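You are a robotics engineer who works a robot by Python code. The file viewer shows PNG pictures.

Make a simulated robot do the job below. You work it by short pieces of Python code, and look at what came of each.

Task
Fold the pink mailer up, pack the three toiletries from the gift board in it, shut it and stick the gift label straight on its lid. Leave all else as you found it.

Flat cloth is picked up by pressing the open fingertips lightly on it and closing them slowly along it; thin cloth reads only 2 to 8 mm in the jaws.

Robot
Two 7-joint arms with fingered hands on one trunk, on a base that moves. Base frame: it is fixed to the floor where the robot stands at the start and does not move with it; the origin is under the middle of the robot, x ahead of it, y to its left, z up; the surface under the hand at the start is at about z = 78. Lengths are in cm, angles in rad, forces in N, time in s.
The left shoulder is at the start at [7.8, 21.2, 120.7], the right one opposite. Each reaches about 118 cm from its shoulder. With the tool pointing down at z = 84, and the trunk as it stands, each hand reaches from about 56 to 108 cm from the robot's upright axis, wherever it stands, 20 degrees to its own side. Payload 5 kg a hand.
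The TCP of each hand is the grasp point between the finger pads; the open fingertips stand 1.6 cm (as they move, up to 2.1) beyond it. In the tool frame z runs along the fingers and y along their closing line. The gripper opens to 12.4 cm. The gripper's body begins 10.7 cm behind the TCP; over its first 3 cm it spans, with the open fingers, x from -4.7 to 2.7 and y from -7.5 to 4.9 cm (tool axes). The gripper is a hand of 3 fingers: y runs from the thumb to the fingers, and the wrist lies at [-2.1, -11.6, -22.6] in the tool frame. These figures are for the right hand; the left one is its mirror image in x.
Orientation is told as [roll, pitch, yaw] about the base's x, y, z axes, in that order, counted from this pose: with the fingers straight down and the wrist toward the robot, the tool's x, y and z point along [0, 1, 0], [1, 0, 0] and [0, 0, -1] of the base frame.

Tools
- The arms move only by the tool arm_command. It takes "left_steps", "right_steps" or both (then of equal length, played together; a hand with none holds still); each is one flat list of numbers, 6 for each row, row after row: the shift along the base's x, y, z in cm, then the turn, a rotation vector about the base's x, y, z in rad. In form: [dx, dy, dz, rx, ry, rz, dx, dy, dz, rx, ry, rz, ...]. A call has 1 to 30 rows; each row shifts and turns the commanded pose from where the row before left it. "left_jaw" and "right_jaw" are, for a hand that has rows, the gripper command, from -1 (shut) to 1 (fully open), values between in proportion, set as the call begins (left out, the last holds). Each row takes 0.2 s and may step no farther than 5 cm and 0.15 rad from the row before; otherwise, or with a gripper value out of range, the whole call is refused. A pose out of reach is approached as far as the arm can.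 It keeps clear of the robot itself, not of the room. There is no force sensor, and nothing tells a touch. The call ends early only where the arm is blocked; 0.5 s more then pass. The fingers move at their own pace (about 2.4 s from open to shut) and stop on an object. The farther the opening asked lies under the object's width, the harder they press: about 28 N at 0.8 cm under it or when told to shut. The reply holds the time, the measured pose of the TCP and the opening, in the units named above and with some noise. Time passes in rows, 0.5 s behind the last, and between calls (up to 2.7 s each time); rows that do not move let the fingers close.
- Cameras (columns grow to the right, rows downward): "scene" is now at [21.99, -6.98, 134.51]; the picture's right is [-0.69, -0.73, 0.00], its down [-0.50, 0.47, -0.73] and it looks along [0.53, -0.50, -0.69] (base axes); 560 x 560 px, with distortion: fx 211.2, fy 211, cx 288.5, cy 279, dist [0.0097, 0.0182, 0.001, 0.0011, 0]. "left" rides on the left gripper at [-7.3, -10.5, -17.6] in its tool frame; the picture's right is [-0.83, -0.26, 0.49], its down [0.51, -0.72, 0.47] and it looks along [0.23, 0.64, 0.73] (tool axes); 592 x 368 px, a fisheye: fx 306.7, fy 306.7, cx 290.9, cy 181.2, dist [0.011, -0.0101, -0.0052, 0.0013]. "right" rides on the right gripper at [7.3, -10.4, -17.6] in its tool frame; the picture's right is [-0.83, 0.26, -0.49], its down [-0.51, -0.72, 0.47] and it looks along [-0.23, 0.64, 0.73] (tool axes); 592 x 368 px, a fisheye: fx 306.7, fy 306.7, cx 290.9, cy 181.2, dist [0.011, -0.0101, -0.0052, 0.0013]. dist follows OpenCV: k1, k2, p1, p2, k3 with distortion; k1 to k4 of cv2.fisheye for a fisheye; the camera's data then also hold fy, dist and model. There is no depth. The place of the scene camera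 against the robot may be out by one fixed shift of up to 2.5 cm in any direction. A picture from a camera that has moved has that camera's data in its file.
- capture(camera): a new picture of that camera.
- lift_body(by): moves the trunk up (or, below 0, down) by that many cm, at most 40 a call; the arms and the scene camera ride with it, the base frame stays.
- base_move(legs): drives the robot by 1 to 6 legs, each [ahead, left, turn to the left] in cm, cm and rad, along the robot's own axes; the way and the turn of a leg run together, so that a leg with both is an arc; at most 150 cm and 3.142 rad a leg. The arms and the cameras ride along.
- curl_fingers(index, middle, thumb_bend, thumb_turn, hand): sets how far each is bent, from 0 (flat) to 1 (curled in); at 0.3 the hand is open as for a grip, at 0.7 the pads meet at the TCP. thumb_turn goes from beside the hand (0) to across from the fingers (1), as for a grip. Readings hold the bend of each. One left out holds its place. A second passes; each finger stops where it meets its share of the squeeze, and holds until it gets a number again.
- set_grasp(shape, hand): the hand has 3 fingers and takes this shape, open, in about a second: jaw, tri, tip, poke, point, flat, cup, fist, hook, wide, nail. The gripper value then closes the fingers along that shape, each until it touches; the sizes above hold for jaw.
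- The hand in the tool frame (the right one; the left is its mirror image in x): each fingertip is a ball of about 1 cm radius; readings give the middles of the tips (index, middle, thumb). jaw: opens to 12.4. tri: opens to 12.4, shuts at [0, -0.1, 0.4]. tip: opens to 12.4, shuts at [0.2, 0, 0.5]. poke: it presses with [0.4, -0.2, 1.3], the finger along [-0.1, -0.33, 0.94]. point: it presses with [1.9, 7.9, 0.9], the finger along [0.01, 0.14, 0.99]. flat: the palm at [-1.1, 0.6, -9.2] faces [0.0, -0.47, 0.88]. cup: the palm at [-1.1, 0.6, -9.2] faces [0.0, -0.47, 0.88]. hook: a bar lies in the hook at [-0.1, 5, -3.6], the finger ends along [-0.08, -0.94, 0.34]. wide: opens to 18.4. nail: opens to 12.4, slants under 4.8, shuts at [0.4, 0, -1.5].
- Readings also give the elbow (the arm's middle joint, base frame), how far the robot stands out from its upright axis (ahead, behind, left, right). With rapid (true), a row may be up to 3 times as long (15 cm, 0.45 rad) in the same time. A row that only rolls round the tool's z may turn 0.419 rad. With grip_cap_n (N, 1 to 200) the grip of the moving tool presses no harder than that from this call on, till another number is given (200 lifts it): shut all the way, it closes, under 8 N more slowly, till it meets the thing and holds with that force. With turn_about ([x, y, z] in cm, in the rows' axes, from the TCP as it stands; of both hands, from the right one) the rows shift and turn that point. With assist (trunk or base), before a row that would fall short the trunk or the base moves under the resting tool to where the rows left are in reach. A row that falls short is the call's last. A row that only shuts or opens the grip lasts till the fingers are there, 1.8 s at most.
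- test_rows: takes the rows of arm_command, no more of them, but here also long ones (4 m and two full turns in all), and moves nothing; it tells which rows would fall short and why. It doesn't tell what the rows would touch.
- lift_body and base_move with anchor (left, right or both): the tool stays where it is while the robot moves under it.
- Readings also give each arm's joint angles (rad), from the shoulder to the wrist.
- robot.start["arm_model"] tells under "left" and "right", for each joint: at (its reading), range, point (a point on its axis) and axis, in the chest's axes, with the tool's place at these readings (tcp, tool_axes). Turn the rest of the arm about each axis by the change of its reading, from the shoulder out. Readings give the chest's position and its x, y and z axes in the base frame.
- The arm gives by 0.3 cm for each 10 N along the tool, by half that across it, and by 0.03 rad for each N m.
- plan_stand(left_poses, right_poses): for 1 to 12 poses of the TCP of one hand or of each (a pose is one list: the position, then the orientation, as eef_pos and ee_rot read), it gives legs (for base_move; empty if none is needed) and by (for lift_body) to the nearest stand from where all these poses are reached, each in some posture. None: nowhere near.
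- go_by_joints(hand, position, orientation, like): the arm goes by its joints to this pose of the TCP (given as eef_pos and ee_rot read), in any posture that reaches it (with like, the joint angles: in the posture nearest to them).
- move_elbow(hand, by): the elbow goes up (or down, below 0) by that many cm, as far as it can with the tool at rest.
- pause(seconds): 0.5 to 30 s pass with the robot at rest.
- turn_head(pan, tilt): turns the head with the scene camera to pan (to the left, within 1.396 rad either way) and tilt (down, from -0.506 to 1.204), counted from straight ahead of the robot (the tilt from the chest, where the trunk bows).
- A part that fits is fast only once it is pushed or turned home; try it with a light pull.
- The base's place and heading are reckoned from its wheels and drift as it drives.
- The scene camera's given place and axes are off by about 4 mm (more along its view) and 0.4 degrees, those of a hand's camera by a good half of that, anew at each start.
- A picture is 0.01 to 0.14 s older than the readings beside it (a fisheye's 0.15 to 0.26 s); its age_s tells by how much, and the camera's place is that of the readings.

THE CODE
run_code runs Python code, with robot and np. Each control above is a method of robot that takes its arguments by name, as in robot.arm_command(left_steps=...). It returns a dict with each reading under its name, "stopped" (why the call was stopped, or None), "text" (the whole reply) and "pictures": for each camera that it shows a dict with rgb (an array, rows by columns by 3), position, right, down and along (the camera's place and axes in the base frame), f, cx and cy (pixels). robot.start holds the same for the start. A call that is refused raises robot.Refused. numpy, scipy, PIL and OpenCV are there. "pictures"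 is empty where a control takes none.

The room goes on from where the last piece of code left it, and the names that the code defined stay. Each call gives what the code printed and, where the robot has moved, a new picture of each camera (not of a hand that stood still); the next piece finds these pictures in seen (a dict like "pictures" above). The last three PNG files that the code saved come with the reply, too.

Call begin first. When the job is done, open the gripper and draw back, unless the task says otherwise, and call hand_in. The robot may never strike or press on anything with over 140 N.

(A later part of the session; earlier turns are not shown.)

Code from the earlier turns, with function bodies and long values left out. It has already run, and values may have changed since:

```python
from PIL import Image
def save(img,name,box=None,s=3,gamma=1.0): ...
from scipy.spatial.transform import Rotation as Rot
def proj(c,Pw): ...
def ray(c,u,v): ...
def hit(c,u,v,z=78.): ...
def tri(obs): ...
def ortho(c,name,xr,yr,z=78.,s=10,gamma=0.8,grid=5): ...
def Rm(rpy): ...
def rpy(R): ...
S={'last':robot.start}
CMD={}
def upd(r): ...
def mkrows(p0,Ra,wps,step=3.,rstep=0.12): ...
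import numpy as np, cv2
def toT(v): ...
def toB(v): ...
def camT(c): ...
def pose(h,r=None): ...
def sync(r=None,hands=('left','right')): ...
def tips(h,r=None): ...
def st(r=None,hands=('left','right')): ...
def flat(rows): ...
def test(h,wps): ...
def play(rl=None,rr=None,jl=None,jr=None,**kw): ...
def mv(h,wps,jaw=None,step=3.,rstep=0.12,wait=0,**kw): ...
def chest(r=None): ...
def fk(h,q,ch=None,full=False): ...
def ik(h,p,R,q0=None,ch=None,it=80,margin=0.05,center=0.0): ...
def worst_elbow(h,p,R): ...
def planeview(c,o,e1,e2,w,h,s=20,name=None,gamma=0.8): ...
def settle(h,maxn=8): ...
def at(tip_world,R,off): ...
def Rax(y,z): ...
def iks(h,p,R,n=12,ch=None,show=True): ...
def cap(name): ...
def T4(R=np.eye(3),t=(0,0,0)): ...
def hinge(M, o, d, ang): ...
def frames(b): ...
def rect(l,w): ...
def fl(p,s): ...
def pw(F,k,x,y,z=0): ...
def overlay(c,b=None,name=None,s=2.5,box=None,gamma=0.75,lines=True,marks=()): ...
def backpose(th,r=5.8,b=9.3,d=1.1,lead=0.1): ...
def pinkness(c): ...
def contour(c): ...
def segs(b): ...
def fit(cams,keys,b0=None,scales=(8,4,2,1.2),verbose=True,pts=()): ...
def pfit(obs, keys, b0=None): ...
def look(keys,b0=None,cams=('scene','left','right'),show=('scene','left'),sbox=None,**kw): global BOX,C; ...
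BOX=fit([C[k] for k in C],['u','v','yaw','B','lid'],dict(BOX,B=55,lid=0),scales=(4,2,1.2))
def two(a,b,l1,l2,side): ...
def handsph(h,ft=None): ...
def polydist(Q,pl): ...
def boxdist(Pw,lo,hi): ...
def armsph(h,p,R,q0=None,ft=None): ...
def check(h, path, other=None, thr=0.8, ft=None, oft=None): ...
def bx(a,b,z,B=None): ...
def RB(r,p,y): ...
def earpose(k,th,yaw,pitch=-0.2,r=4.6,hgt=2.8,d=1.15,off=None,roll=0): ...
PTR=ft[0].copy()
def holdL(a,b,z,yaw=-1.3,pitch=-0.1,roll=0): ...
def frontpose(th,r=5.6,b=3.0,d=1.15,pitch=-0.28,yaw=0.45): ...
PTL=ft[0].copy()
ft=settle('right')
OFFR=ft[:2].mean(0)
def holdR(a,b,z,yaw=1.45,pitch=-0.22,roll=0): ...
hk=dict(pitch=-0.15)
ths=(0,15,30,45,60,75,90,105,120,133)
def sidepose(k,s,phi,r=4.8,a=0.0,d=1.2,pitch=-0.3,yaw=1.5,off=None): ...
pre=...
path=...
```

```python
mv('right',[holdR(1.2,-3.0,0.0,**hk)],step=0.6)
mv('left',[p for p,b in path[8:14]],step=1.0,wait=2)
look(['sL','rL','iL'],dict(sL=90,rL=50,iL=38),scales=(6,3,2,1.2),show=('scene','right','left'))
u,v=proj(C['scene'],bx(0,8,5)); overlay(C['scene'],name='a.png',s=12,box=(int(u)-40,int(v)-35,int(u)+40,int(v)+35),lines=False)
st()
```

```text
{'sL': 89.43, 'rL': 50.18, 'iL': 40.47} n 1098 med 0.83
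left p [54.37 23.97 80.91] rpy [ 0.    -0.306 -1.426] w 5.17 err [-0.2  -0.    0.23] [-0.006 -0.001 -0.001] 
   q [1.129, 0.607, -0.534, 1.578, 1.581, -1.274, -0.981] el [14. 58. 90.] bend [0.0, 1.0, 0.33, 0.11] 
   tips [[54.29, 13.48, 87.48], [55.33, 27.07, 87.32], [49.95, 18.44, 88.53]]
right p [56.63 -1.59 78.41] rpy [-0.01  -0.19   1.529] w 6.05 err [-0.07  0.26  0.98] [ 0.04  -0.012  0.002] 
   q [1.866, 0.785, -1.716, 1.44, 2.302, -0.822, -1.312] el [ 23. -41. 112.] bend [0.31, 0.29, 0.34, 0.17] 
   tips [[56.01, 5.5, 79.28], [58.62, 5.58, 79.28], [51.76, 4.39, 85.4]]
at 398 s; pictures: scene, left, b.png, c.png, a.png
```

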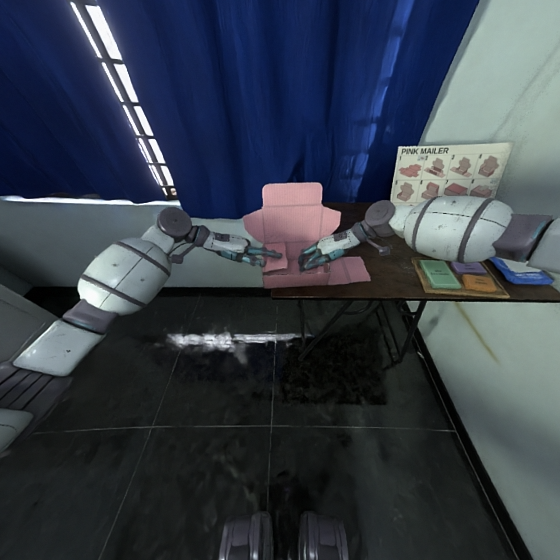

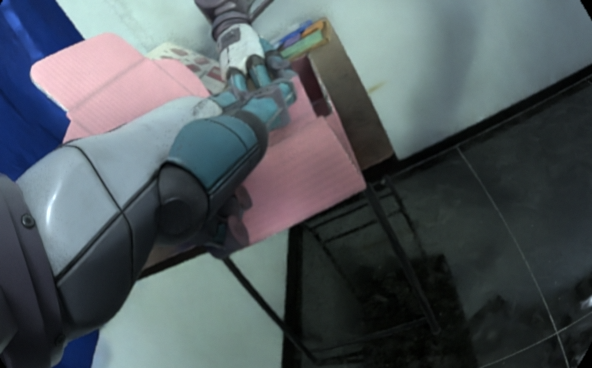

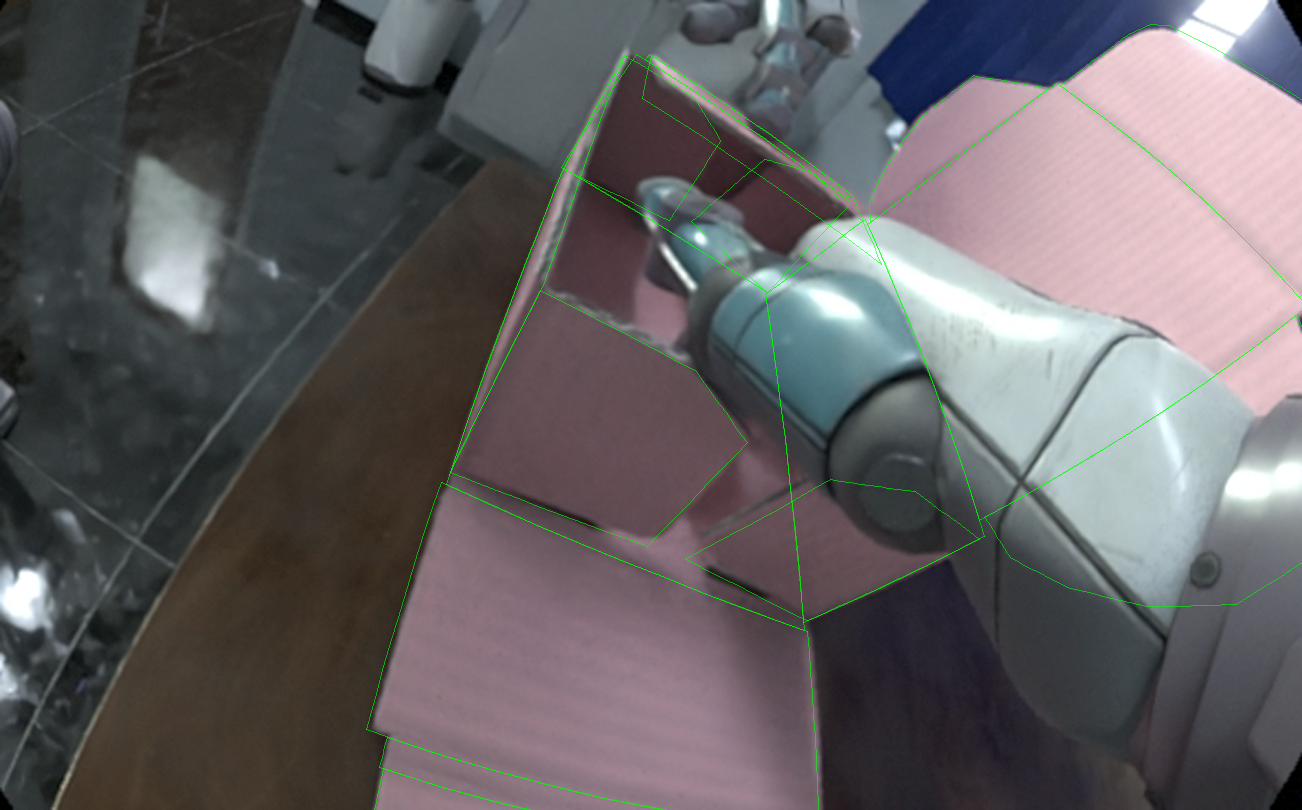

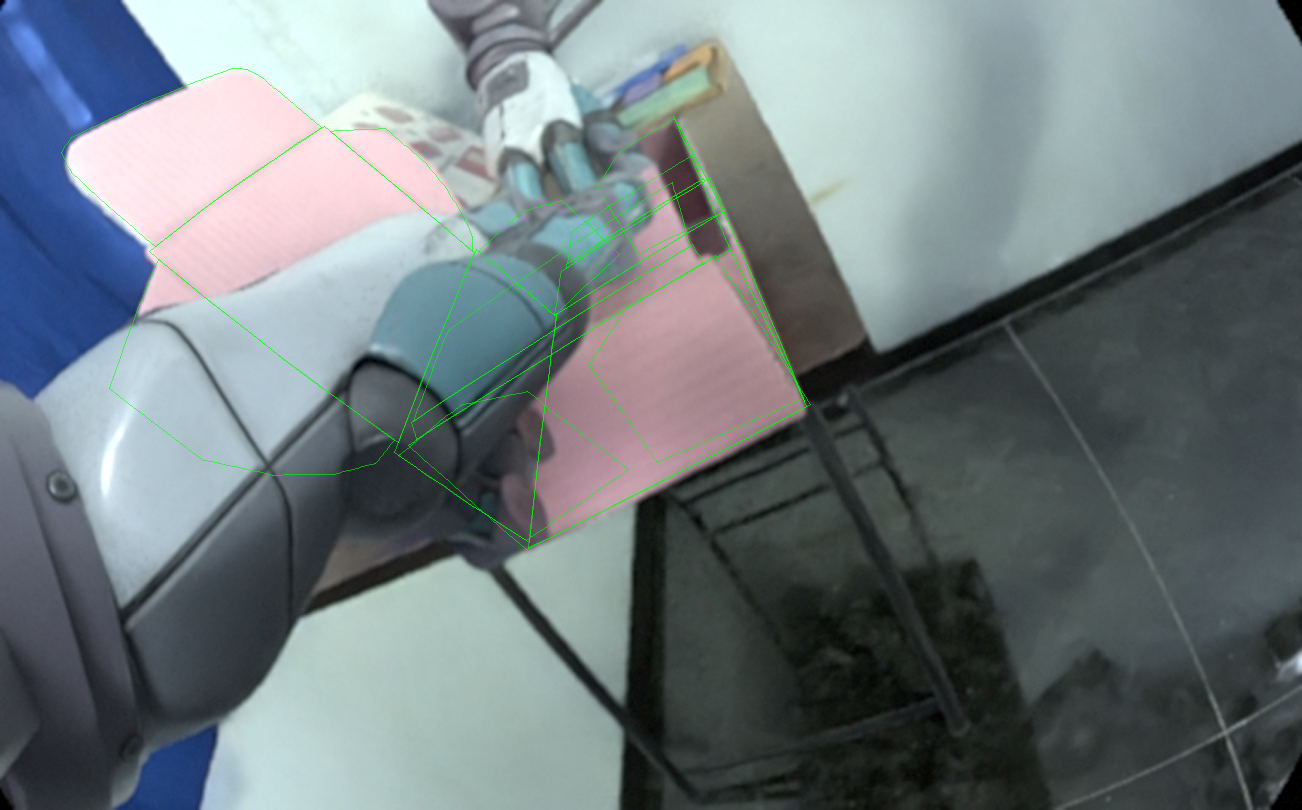

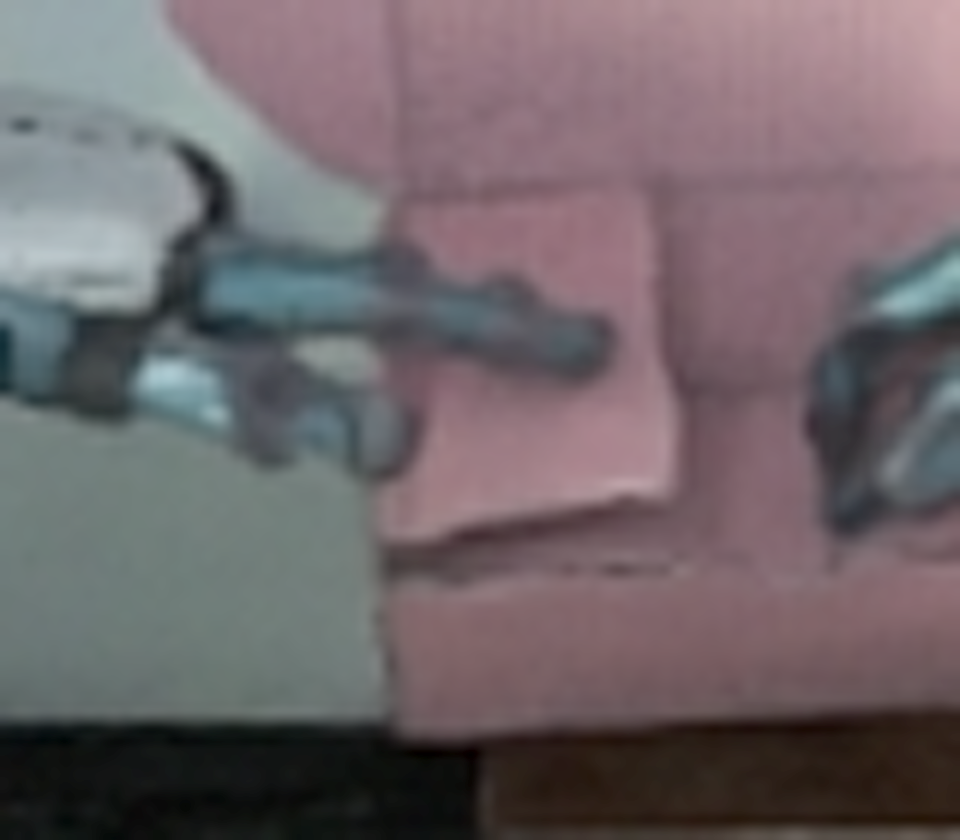

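```python
mv('left',[path[i][0] for i in (11,9,7,6,5)]+[at(bx(-1,26,9),RB(0,-0.4,-1.5),PTL),at(bx(0,33,12),RB(0,-0.7,-1.55),PTL)],step=1.5)
upd(robot.set_grasp(shape='jaw',hand='left')); mv('left',[],jaw=-0.08,wait=8); print(settle('left'))
look(['sL','rL','iL'],dict(sL=60,rL=20,iL=15),scales=(10,6,3,2,1.2),show=('scene','right','left'))
st()
```

```text
[[-0.85  3.69  0.47]
 [ 1.47  3.79  0.49]
 [-0.01 -3.9   0.4 ]]
{'sL': 65.2, 'rL': 72.53, 'iL': -35.75} n 776 med 1.21
left p [54.26 48.23 80.18] rpy [ 1.000e-03 -6.960e-01 -1.481e+00] w 5.68 err [-0.09  0.03  0.13] [ 0.004 -0.    -0.005] 
   q [1.075, 0.709, -0.255, 1.079, 2.075, -1.62, -1.553] el [11. 63. 92.] bend [0.52, 0.52, 0.52, 1.0] 
   tips [[53.69, 45.03, 82.18], [56.01, 45.15, 82.24], [54.0, 50.95, 77.37]]
right p [56.72 -1.6  78.41] rpy [-0.014 -0.195  1.527] w 6.12 err [0.01 0.25 0.98] [ 0.044 -0.016 -0.   ] 
   q [1.866, 0.787, -1.712, 1.44, 2.306, -0.822, -1.316] el [ 23. -41. 112.] bend [0.32, 0.29, 0.34, 0.17] 
   tips [[56.22, 5.08, 79.23], [58.69, 5.57, 79.24], [51.83, 4.36, 85.41]]
at 410 s; pictures: scene, left, a.png, b.png, c.png
```

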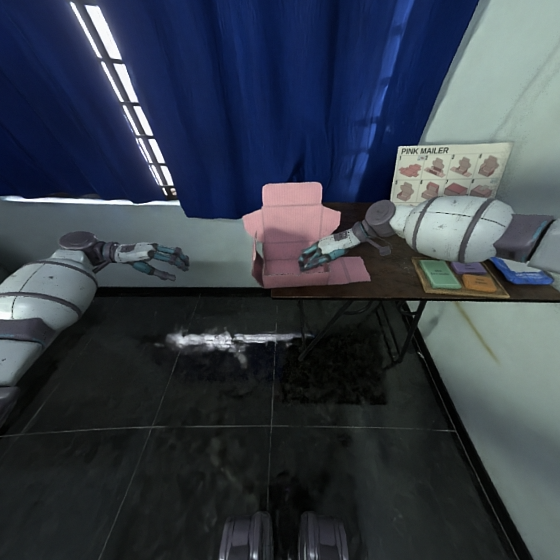

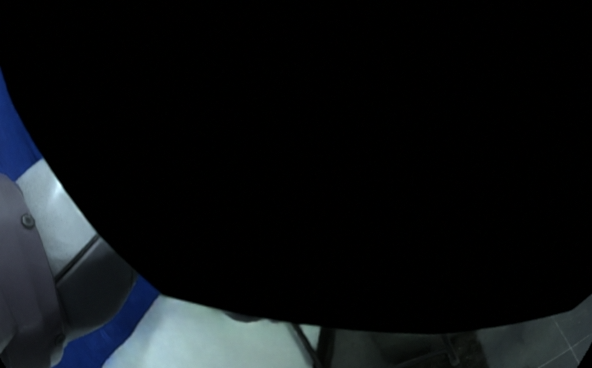

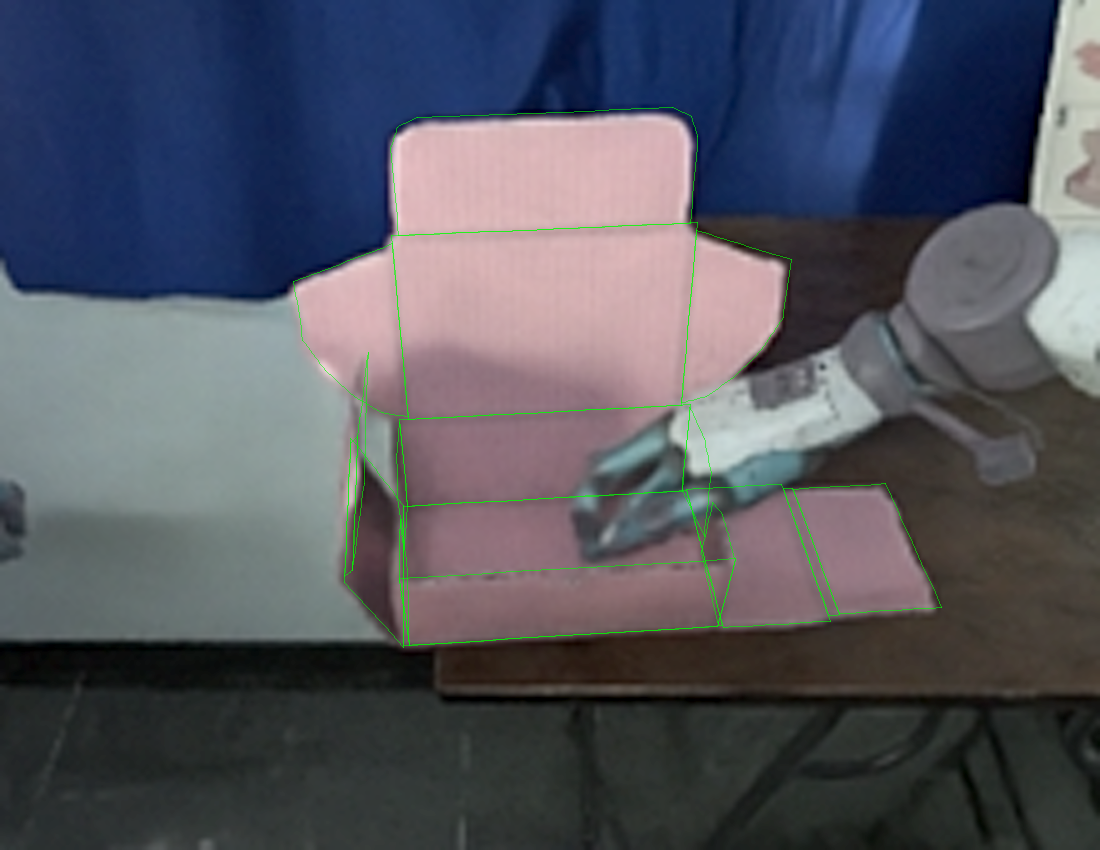

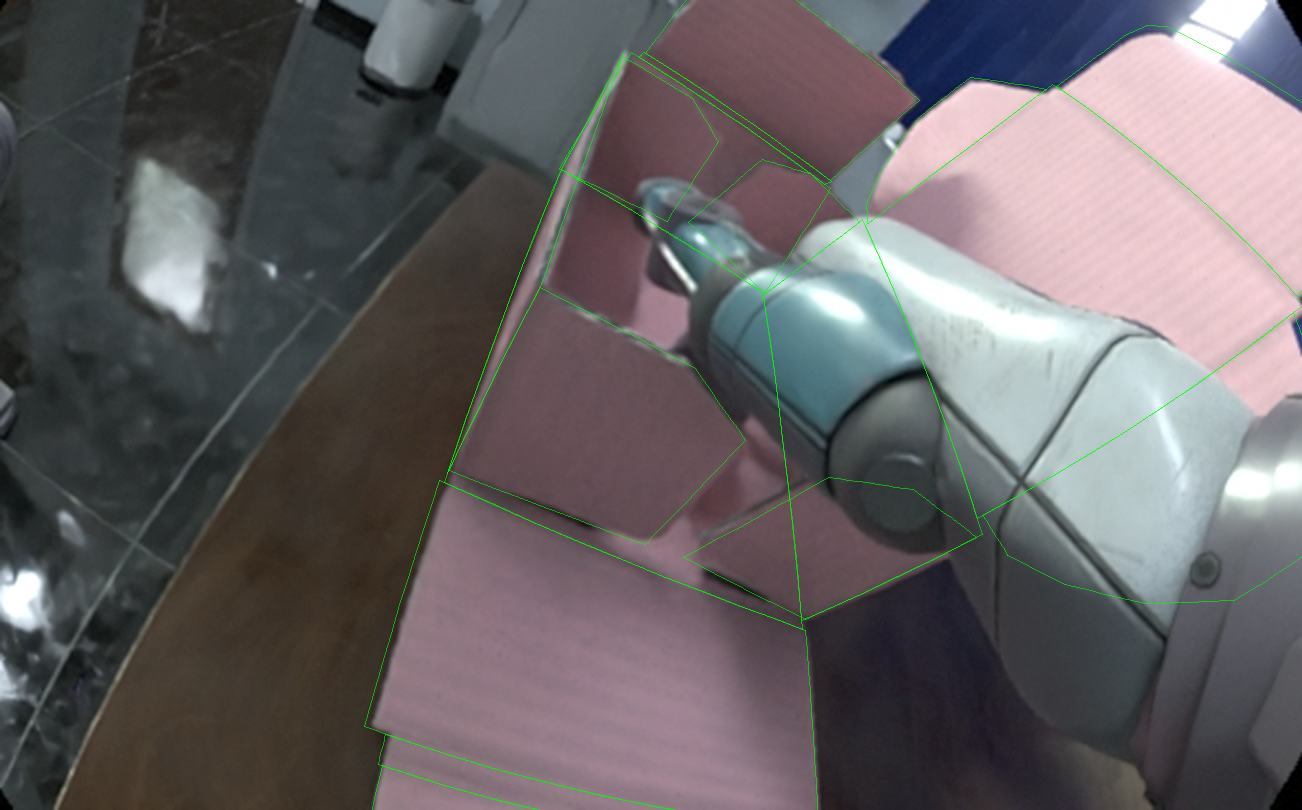

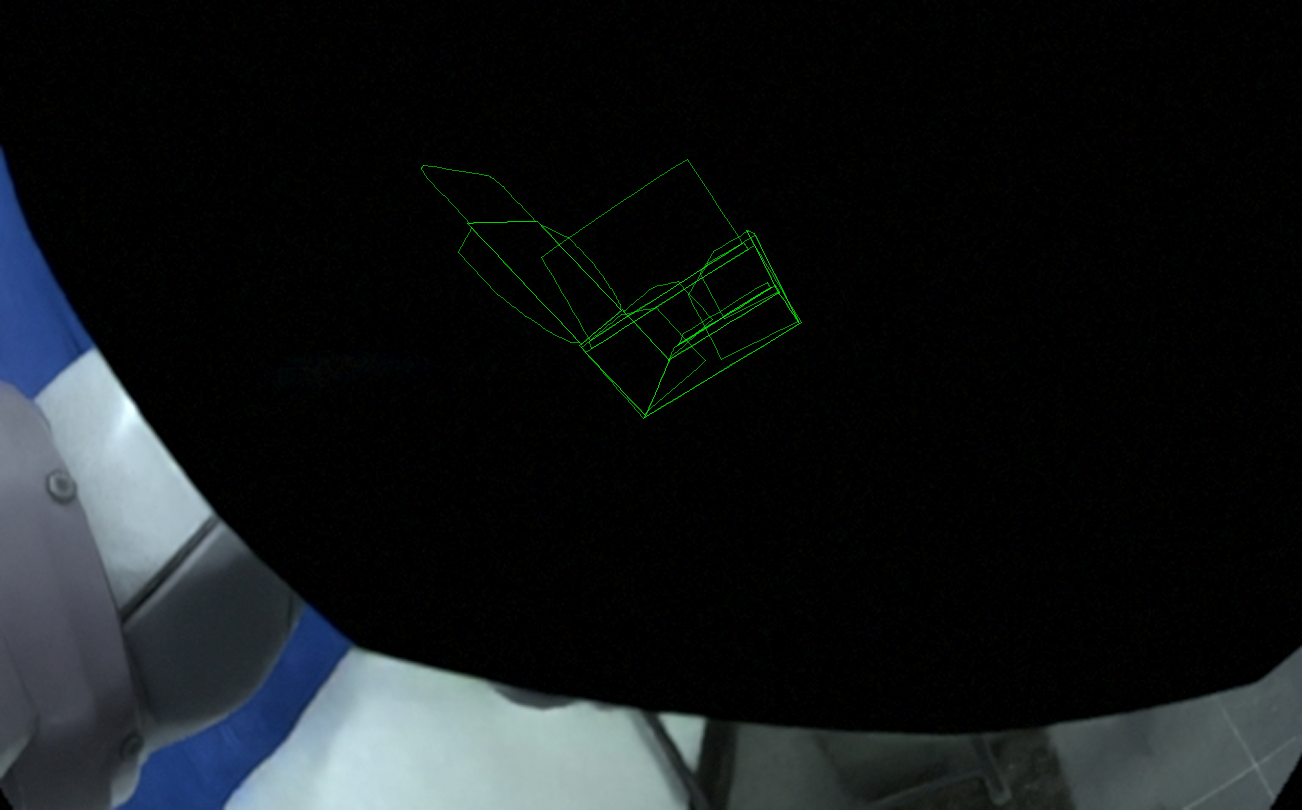

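```python
BOX.update(sL=63,rL=20,iL=15)
def pinchpose(k,s,phi,r=4.8,ht=None,pitch=None,a=0.0,tb=12.25,d=1.2,sep=7.7):
    b=dict(BOX,**{'s'+k:s,'r'+k:phi/2,'i'+k:phi/2}); F=frames(b); sg=1 if k=='L' else -1
    Pf=pw(F,'i'+k,r,-a*sg,-d); M=F['base'][:3,:3]
    if ht is None: Pt=Pf+M@np.array([0,sg*np.cos(pitch),np.sin(pitch)])*sep
    else: Pt=bx(a,sg*tb,ht)
    y=Pf-Pt; sep=np.linalg.norm(y); y/=sep
    x=M[:,0]*sg; z=np.cross(x,y); R=np.array([x,y,z]).T
    p=(Pf+Pt)/2-R@np.array([0.25*sg,0,0.42])
    w=sep-2.0
    ft=np.array([[-0.85*sg,sep/2,0.47],[1.5*sg,sep/2,0.5],[0,-sep/2,0.35]])
    return (p,R),b,w,ft
PH=[(45,4.8,6.0),(60,4.8,5.6),(75,4.8,5.3),(90,4.8,5.0),(105,4.8,4.8),(120,4.8,4.5),(135,4.7,4.2),(150,4.6,3.8),(162,4.5,3.5),(172,4.4,3.2),(180,4.4,3.0)]
P0=[pinchpose('L',60,35,pitch=-0.95,d=3.0),pinchpose('L',63,35,pitch=-0.95),pinchpose('L',75,35,pitch=-0.95),pinchpose('L',87,35,pitch=-0.95)]
P1=[pinchpose('L',90,f,r=r,ht=h) for f,r,h in PH]
for pp in P0+P1:
    print(round(pp[2],1),np.round(rpy(pp[0][1]),2),end=''); check('left',[(pp[0],pp[1])],ft=pp[3],thr=0.6)
```

```text
5.7 [ 0.   -0.95 -1.5 ]  clear:  | q [ 1.    0.52 -0.24  1.38  2.14 -1.38 -1.37]
5.7 [ 0.   -0.95 -1.5 ]  clear: midtip/iL 0.0@0, idxtip/iL 0.1@0 | q [ 1.    0.5  -0.26  1.4   2.12 -1.35 -1.36]
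5.7 [ 0.   -0.95 -1.5 ]  clear: midtip/iL 0.0@0, idxtip/iL 0.1@0 | q [ 1.01  0.48 -0.28  1.42  2.1  -1.31 -1.34]
5.7 [ 0.   -0.95 -1.5 ]  clear: midtip/iL 0.0@0, idxtip/iL 0.1@0 | q [ 1.02  0.45 -0.3   1.43  2.08 -1.28 -1.33]
5.6 [ 0.   -0.97 -1.5 ]  clear: midtip/iL 0.0@0, idxtip/iL 0.1@0, thbtip/sL 0.5@0 | q [ 1.01  0.43 -0.31  1.43  2.07 -1.27 -1.35]
6.0 [-0.   -0.82 -1.5 ]  clear: midtip/iL 0.0@0, idxtip/iL 0.1@0, thbtip/sL 0.5@0 | q [ 1.05  0.47 -0.38  1.47  1.97 -1.24 -1.26]
6.1 [-0.   -0.68 -1.5 ]  clear: midtip/iL 0.0@0, idxtip/iL 0.1@0, thbtip/sL 0.4@0 | q [ 1.1   0.5  -0.45  1.51  1.86 -1.22 -1.16]
6.0 [ 0.   -0.54 -1.5 ]  clear: midtip/iL 0.0@0, idxtip/iL 0.1@0, thbtip/sL 0.4@0 | q [ 1.15  0.53 -0.53  1.54  1.76 -1.22 -1.07]
5.6 [ 0.   -0.39 -1.5 ]  clear: midtip/iL 0.0@0, idxtip/iL 0.1@0, thbtip/sL 0.4@0 | q [ 1.21  0.54 -0.6   1.56  1.65 -1.25 -0.98]
5.2 [-0.   -0.26 -1.5 ]  clear: midtip/iL 0.0@0, idxtip/iL 0.1@0, thbtip/sL 0.4@0 | q [ 1.26  0.54 -0.67  1.57  1.56 -1.28 -0.9 ]
4.4 [-0.   -0.15 -1.5 ]  clear: midtip/iL 0.1@0, idxtip/iL 0.1@0, thbtip/sL 0.4@0 | q [ 1.31  0.54 -0.73  1.57  1.48 -1.32 -0.84]
3.6 [ 0.   -0.06 -1.5 ]  clear: midtip/iL 0.1@0, idxtip/iL 0.1@0, thbtip/sL 0.4@0, thb/sL 0.6@0 | q [ 1.33  0.54 -0.77  1.57  1.42 -1.36 -0.8 ]
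2.8 [ 0.   -0.01 -1.5 ]  clear: midtip/iL 0.1@0, idxtip/iL 0.1@0, thbtip/sL 0.4@0, thb/sL 0.5@0 | q [ 1.35  0.54 -0.79  1.57  1.39 -1.38 -0.78]
2.0 [ 0.  -0.  -1.5]  clear: midtip/iL 0.1@0, idxtip/iL 0.1@0, thbtip/sL 0.4@0, idx/iL 0.5@0, thb/sL 0.6@0 | q [ 1.35  0.54 -0.79  1.57  1.39 -1.39 -0.78]
1.5 [ 0.    0.01 -1.5 ]  clear: idxtip/iL 0.1@0, midtip/iL 0.1@0, thbtip/sL 0.4@0, idx/iL 0.4@0, idxtip/eFL 0.5@0, mid/iL 0.5@0, thb/sL 0.6@0 | q [ 1.35  0.54 -0.8   1.57  1.38 -1.39 -0.78]
at 410 s; pictures: none, as the robot has not moved
```

```python
def jw(w): return float(np.clip(w/12.4*2-1,-1,1))
mv('left',[P0[0][0]],step=2.5)
mv('left',[p[0] for p in P0[1:]]+[P1[0][0]],step=1.2)
mv('left',[p[0] for p in P1[1:5]],step=1.0,jaw=jw(5.9))
mv('left',[P1[5][0]],step=1.0,jaw=jw(5.2))
mv('left',[P1[6][0]],step=1.0,jaw=jw(4.4),wait=2)
st()
look(['sL','rL','iL'],dict(sL=89,rL=70,iL=62),scales=(3,2,1.2),show=('scene','right','left'))
u,v=proj(C['scene'],bx(0,8,5)); overlay(C['scene'],name='a.png',s=12,box=(int(u)-40,int(v)-35,int(u)+40,int(v)+35),lines=False)
```

```text
left p [54.91 17.11 83.53] rpy [ 1.000e-03 -1.510e-01 -1.494e+00] w 4.32 err [-0.1  -0.05  0.33] [-0.001 -0.001  0.002] 
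   q [1.311, 0.548, -0.735, 1.578, 1.484, -1.318, -0.833] el [20. 56. 93.] bend [0.57, 0.56, 0.56, 1.0] 
   tips [[54.31, 14.06, 83.47], [56.75, 14.05, 83.59], [54.7, 20.11, 82.81]]
right p [56.6  -1.55 78.26] rpy [-0.012 -0.188  1.525] w 5.94 err [-0.1   0.29  0.83] [ 0.037 -0.014 -0.002] 
   q [1.868, 0.784, -1.719, 1.438, 2.3, -0.82, -1.309] el [ 23. -41. 113.] bend [0.3, 0.3, 0.34, 0.17] 
   tips [[56.0, 5.62, 79.34], [58.6, 5.62, 79.21], [51.74, 4.45, 85.23]]
{'sL': 88.64, 'rL': 59.77, 'iL': 70.67} n 1107 med 1.15
at 419 s; pictures: scene, left, b.png, c.png, a.png
```

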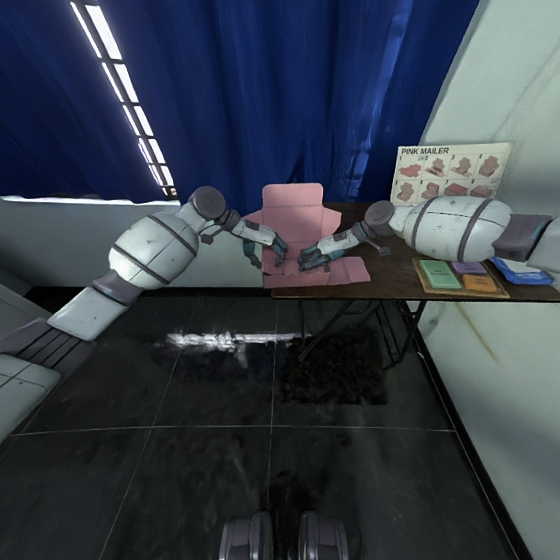

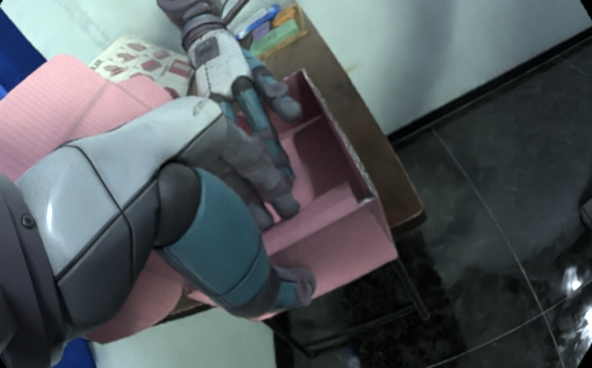

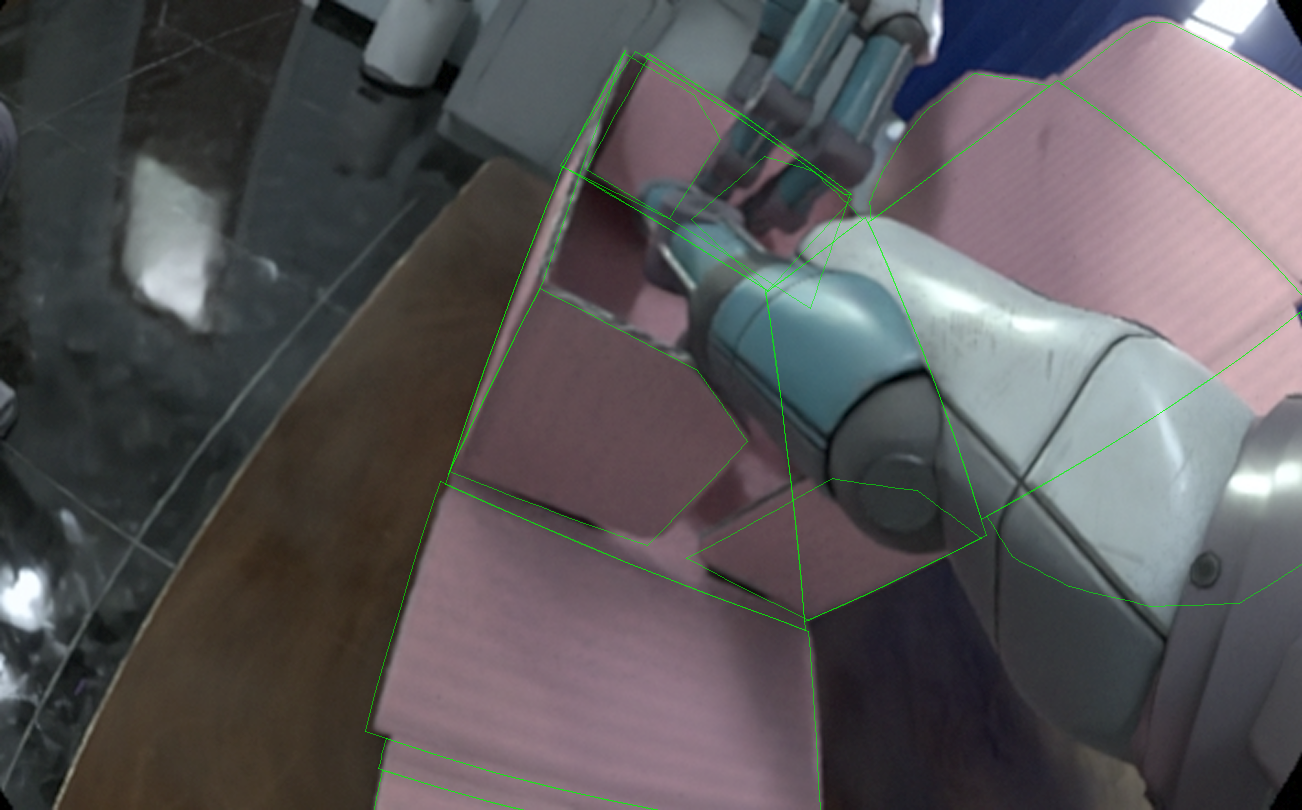

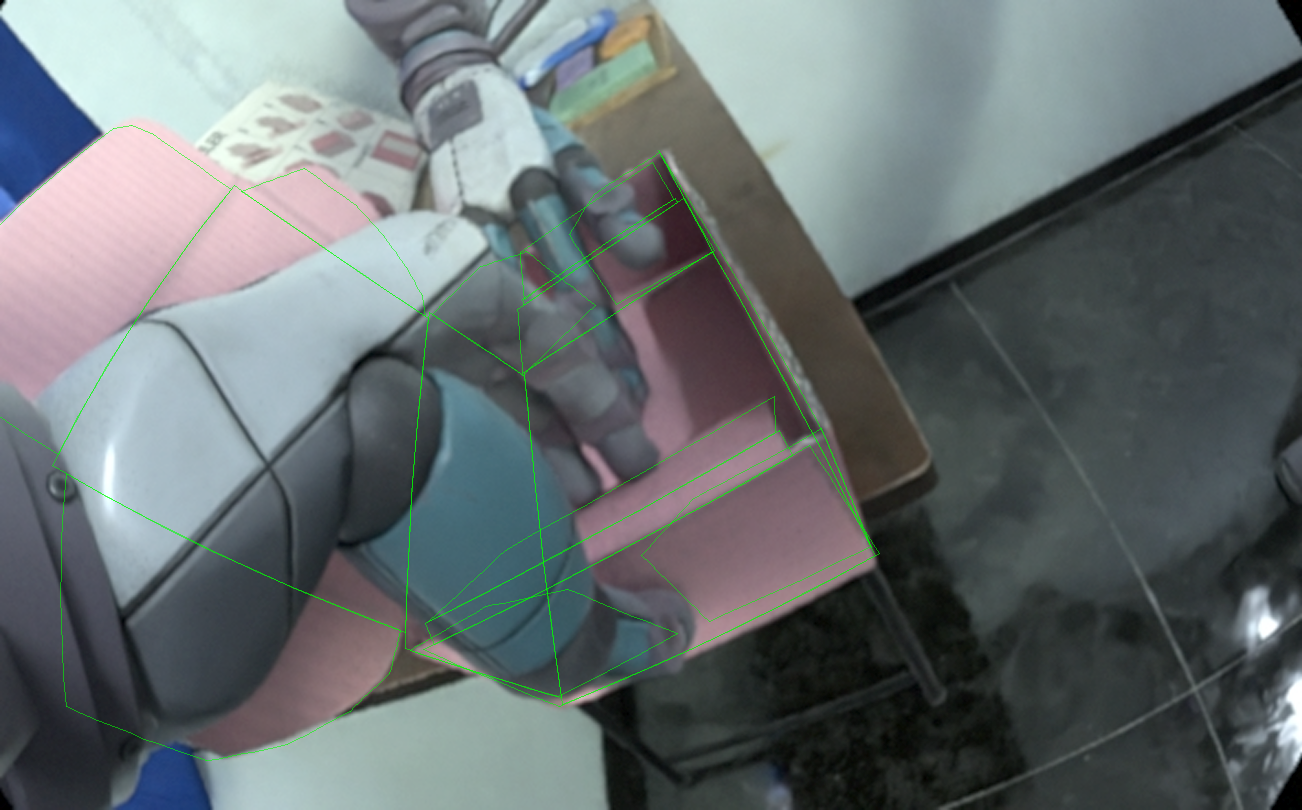

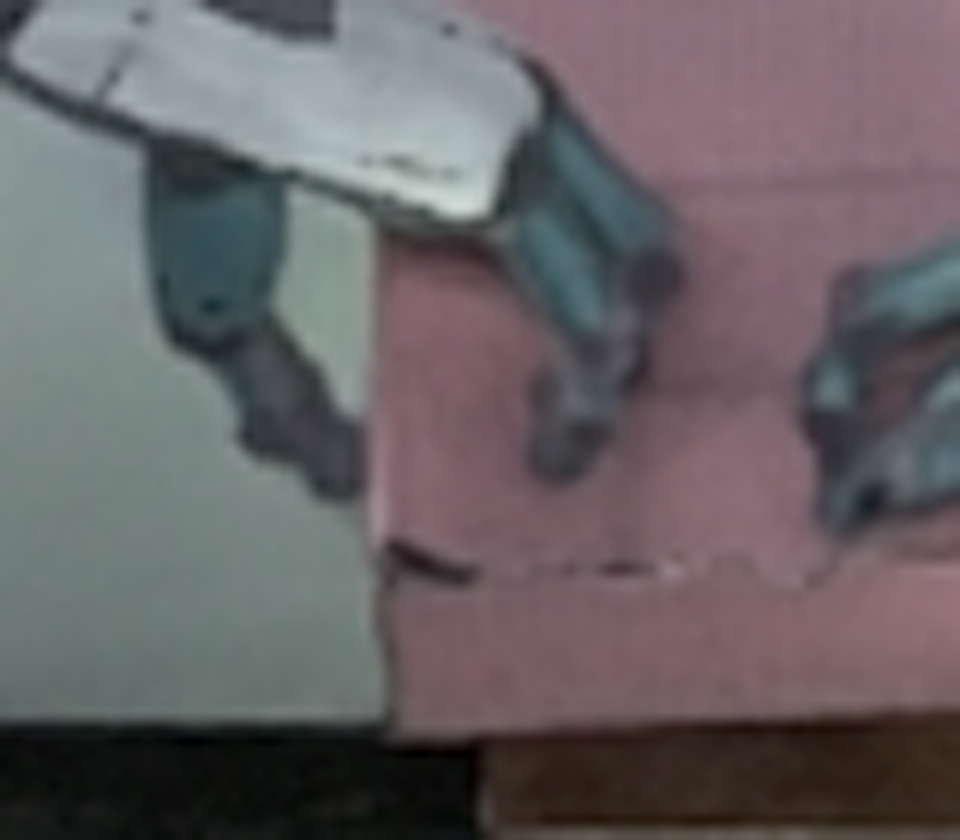

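```python
for pp in P1[7:]:
    mv('left',[pp[0]],step=0.6,jaw=jw(pp[2]),wait=1)
    p,R=pose('left'); print(round(pp[2],1),S['last']['left_gripper_width'],np.round(p-CMD['left'][0],2))
mv('left',[],jaw=-1,wait=5,grip_cap_n=20)
st()
look([],show=('scene','right','left'))
u,v=proj(C['scene'],bx(0,8,5)); overlay(C['scene'],name='a.png',s=12,box=(int(u)-40,int(v)-35,int(u)+40,int(v)+35),lines=False)
overlay(C['right'],name='b.png',s=4,box=(200,0,480,200),lines=False,gamma=0.6);overlay(C['left'],name='c.png',s=4,box=(160,100,450,368),lines=False,gamma=0.6)
```

```text
3.6 3.75 [-0.17 -0.13  0.4 ]
2.8 3.72 [-0.16 -0.17  0.4 ]
2.0 3.73 [-0.17 -0.38  0.61]
1.5 3.74 [-0.16 -0.52  0.64]
left p [54.77 18.15 82.03] rpy [ 0.005  0.009 -1.494] w 3.73 err [-0.13 -0.4   0.54] [-0.005 -0.005  0.002] 
   q [1.36, 0.546, -0.808, 1.578, 1.384, -1.382, -0.77] el [21. 55. 94.] bend [0.59, 0.58, 0.59, 1.0] 
   tips [[54.14, 15.35, 81.64], [56.62, 15.51, 81.57], [54.62, 20.52, 81.88]]
right p [56.6  -1.62 78.31] rpy [-0.011 -0.193  1.525] w 6.04 err [-0.11  0.23  0.88] [ 0.042 -0.013 -0.002] 
   q [1.866, 0.785, -1.716, 1.438, 2.302, -0.817, -1.311] el [ 23. -41. 112.] bend [0.3, 0.29, 0.34, 0.17] 
   tips [[56.16, 5.47, 79.33], [58.44, 5.59, 79.18], [51.74, 4.36, 85.32]]
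at 430 s; pictures: scene, left, a.png, b.png, c.png
```

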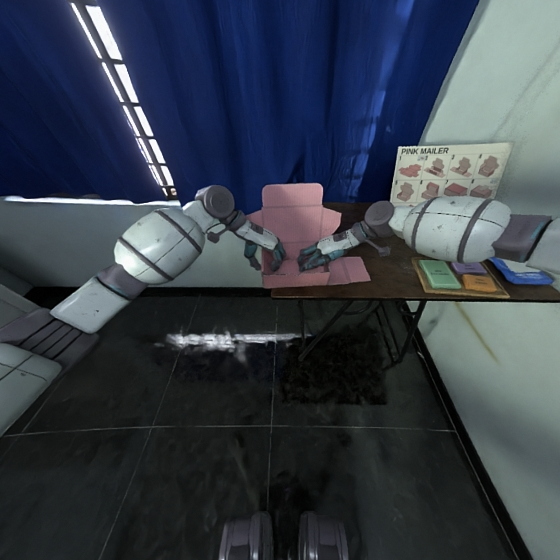

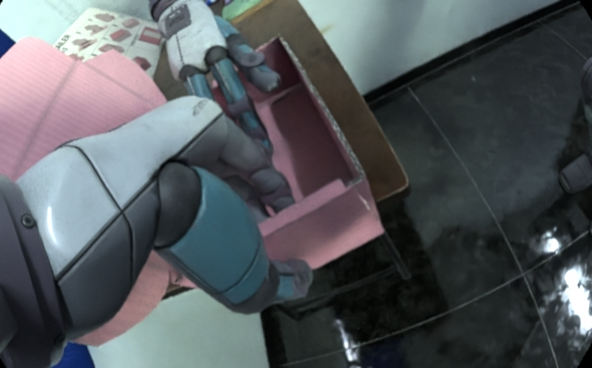

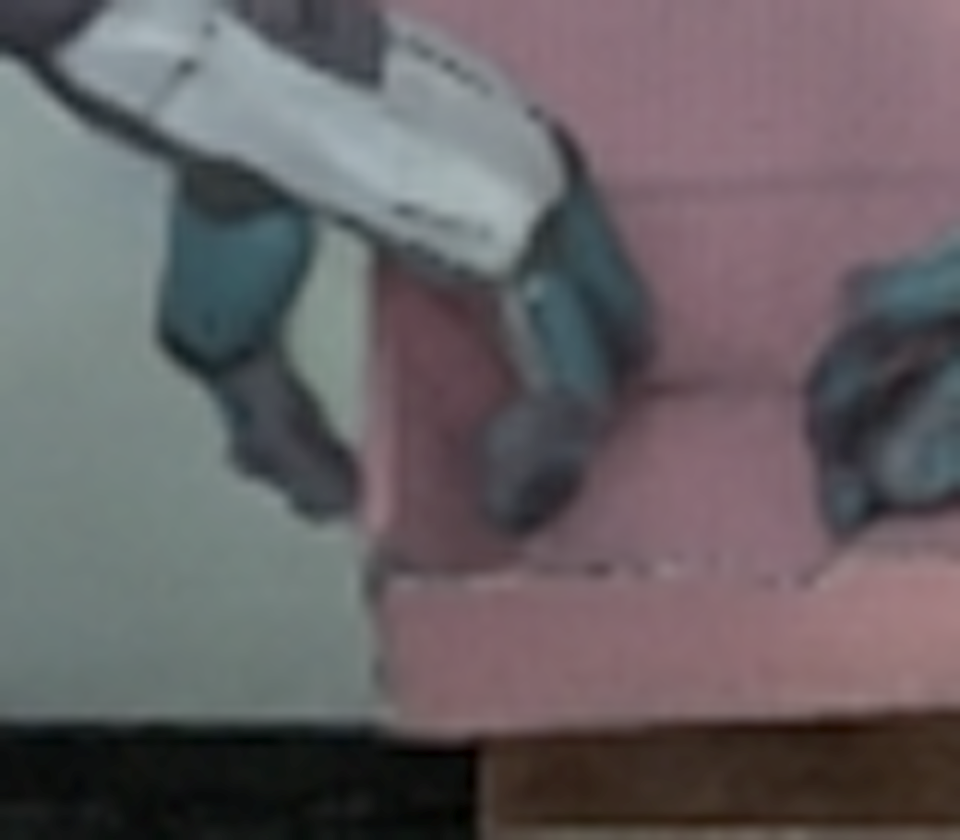

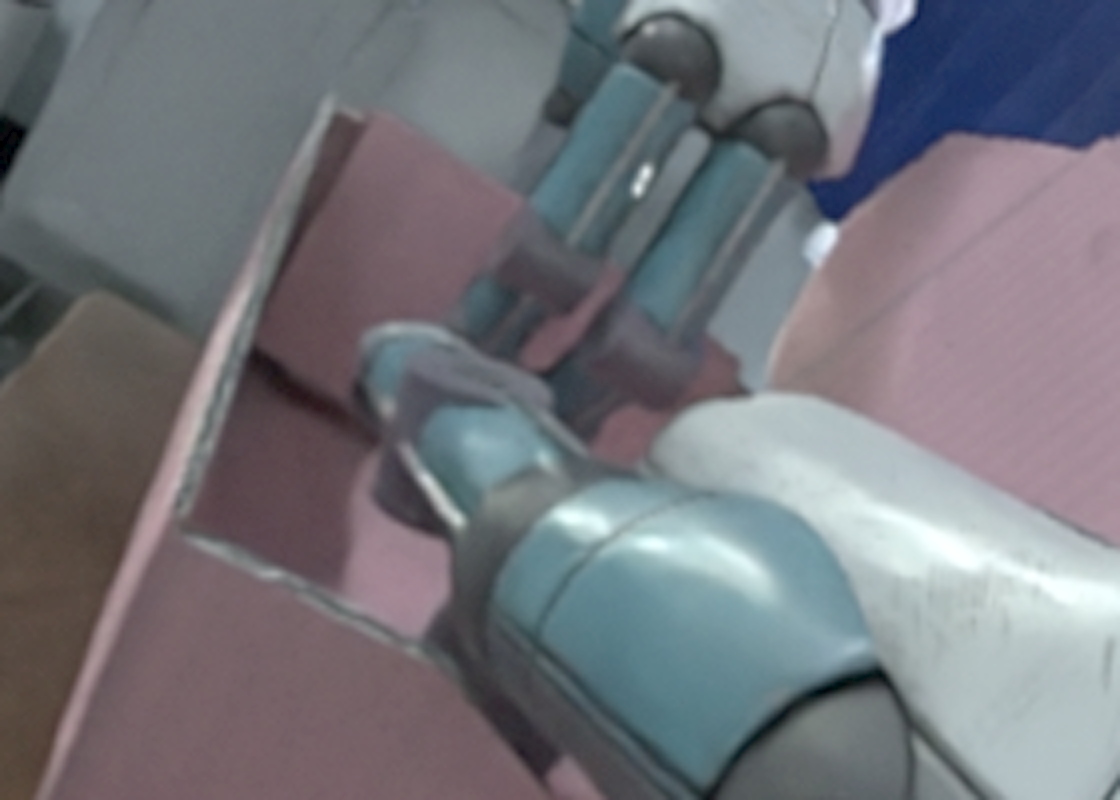

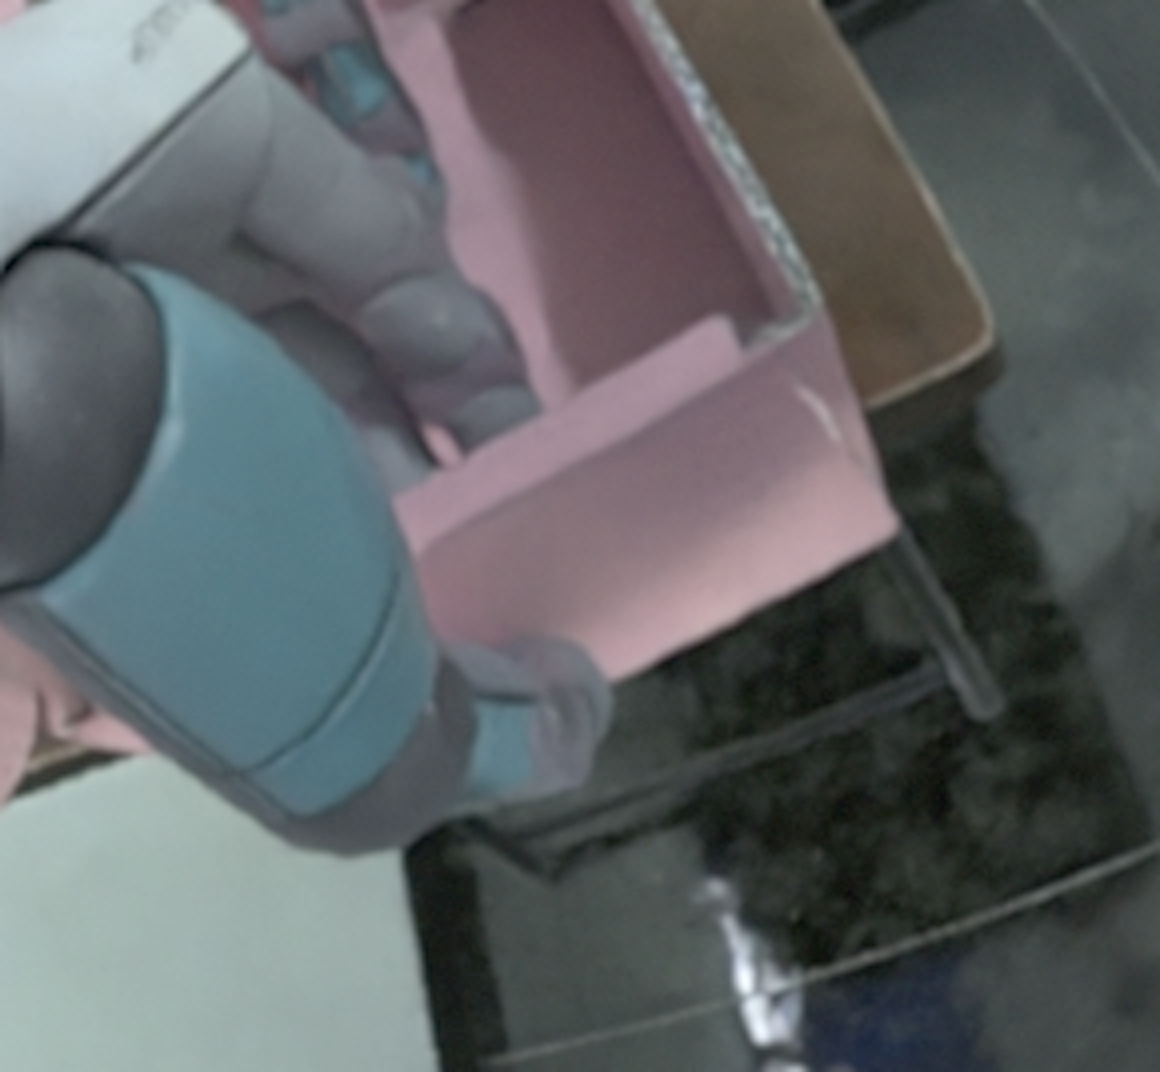

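```python
p,R=pose('left')
mv('left',[(p+np.array([0.1,0,0.0]),None)],step=0.3,wait=1)
mv('right',[holdR(1.2,-3.0,2.4,**hk)],step=0.7)
mv('right',[holdR(1.2,-3.0,12,**hk)],step=2.5)
st()
BOX.update(sL=88,rL=85,iL=73)
def campose(h,cpos,target,roll=0,px=None):
    # tool pose so that the camera sits at cpos and sees target at pixel px, picture 'down' roughly world down
    sg=1 if h=='right' else -1
    cp=np.array([7.3*sg,-10.45,-17.6]); rt=np.array([-0.83,0.26*sg,-0.49*sg]); dn=np.array([-0.51*sg,-0.72,0.47]); al=np.array([-0.23*sg,0.64,0.73])
    px=px or ((130,170) if h=='right' else (455,170))
    a=(px[0]-291)/306.7;b=(px[1]-181)/306.7;th=np.hypot(a,b); d=al*np.cos(th)+(rt*a+dn*b)/th*np.sin(th); d/=np.linalg.norm(d)
    w=np.array(target,float)-cpos; w/=np.linalg.norm(w)
    def fr(d,up):
        e=up-d*(up@d); e/=np.linalg.norm(e); return np.array([d,e,np.cross(d,e)]).T
    R=Rot.from_rotvec(w*roll).as_matrix()@fr(w,np.array([0,0,1.]))@fr(d,-dn).T
    return np.array(cpos,float)-R@cp,R
for cpos,roll in [(bx(-14,2,20),0.0),(bx(-14,2,20),0.5),(bx(-14,2,20),-0.5),(bx(-10,-3,22),0.0),(bx(-10,-3,22),0.6),(bx(-22,6,14),0),(bx(-22,6,14),0.6)]:
    ps=campose('right',cpos,bx(-5,9,4),roll); print(np.round(ps[0]-bx(0,0,0),1),np.round(rpy(ps[1]),2),end=''); check('right',[(ps,BOX)],thr=2)
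```

```text
left p [54.75 18.13 81.93] rpy [ 1.000e-03  1.500e-02 -1.491e+00] w 2.34 err [-0.12 -0.03 -0.1 ] [ 0.001 -0.001  0.005] 
   q [1.365, 0.545, -0.808, 1.585, 1.381, -1.391, -0.756] el [22. 55. 94.] bend [0.63, 0.63, 0.63, 1.0] 
   tips [[54.09, 16.1, 81.38], [56.53, 16.14, 81.52], [54.49, 19.91, 81.76]]
right p [56.48 -1.46 89.5 ] rpy [-0.003 -0.151  1.524] w 6.04 err [-0.22  0.38  0.07] [ 0.001 -0.003 -0.001] 
   q [2.063, 0.824, -1.758, 1.541, 2.285, -0.89, -1.138] el [ 23. -42. 119.] bend [0.31, 0.3, 0.34, 0.17] 
   tips [[55.89, 5.46, 90.05], [58.35, 5.58, 90.09], [51.69, 4.8, 96.3]]
[-2.2 -2.8  2.2] [ 0.1  -0.04  0.15]  clear: thb/other 0.0@0, midtip/base 0.8@0, thbtip/other 0.9@0, idxtip/base 1.0@0, midtip/table 1.0@0, midtip/B 1.1@0, mid/B 1.2@0, idxtip/table 1.2@0, idxtip/B 1.6@0, mid/lid 1.7@0, idx/B 2.0@0 | q [ 1.86  0.77 -1.7   1.95  0.66 -1.01  1.35]
[-7.5 -2.5 -0.4] [ 0.3   0.16 -0.25]  clear: mid/table -1.1@0, idx/table -1.1@0, mid/base -1.0@0, idxtip/table -1.0@0, idx/base -0.8@0, midtip/table -0.3@0, idxtip/base 0.6@0, mid/eFR 0.9@0, palm/eFR 0.9@0, thb/F 1.3@0, midtip/base 1.4@0, palm/F 1.7@0 | q [ 1.81  0.79 -1.7   2.02  0.71 -1.13  1.81]
[ 2.1 -0.5  5.6] [-0.17 -0.15  0.59]  clear: thb/other -3.0@0, mid/lid -1.2@0, idxtip/B -1.0@0, idx/other -0.5@0, idx/B -0.4@0, palm/other -0.4@0, idx/lid -0.3@0, mid/B -0.2@0, midtip/B 0.0@0, idxtip/lid 0.2@0, midtip/lid 0.2@0, thbtip/other 0.9@0, mid/other 2.0@0 | q [ 1.99  0.71 -1.79  1.89  0.64 -0.86  0.95]
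[ 2.5 -1.   4.3] [ 0.1  -0.05  0.67]  clear: thb/other -1.6@0, mid/lid -1.4@0, idxtip/B -1.0@0, idx/B -0.9@0, idx/lid -0.3@0, mid/B 0.1@0, palm/lid 0.5@0, midtip/B 0.6@0, thbtip/other 1.2@0, idxtip/lid 1.9@0 | q [ 2.33  0.59 -2.28  1.72  1.27 -0.32  0.75]
[-3.4 -3.5  1.2] [0.34 0.21 0.19]  clear: mid/base -1.1@0, idxtip/table -1.0@0, midtip/table -1.0@0, mid/table -0.9@0, idxtip/base -0.8@0, idx/base -0.3@0, idx/table -0.1@0, midtip/base 0.1@0, mid/B 1.2@0 | q [ 2.23  0.7  -2.18  1.81  1.24 -0.55  1.26]
[-7.  -2.9  0.4] [ 0.35 -0.39 -0.39]  ik? 0 37.0
  clear: mid/F 0.7@0, idx/F 0.9@0, midtip/base 1.2@0, thb/F 1.3@0, midtip/table 1.4@0, mid/eFR 1.6@0, idxtip/base 1.9@0 | q [ 1.87  1.06 -1.82  1.82  2.11  0.07 -0.04]
[-10.7   1.1  -4. ] [ 0.7  -0.01 -0.77]  ik? 0 37.3
  clear: mid/table -1.3@0, thb/F -1.2@0, idx/table -1.2@0, idx/base -0.0@0, thbtip/F 0.0@0, idx/F -0.0@0, idxtip/table 1.0@0, mid/base 1.2@0, mid/F 1.2@0 | q [ 1.78  1.   -1.84  1.85  2.39  0.19  0.23]
at 436 s; pictures: scene, right, left
```

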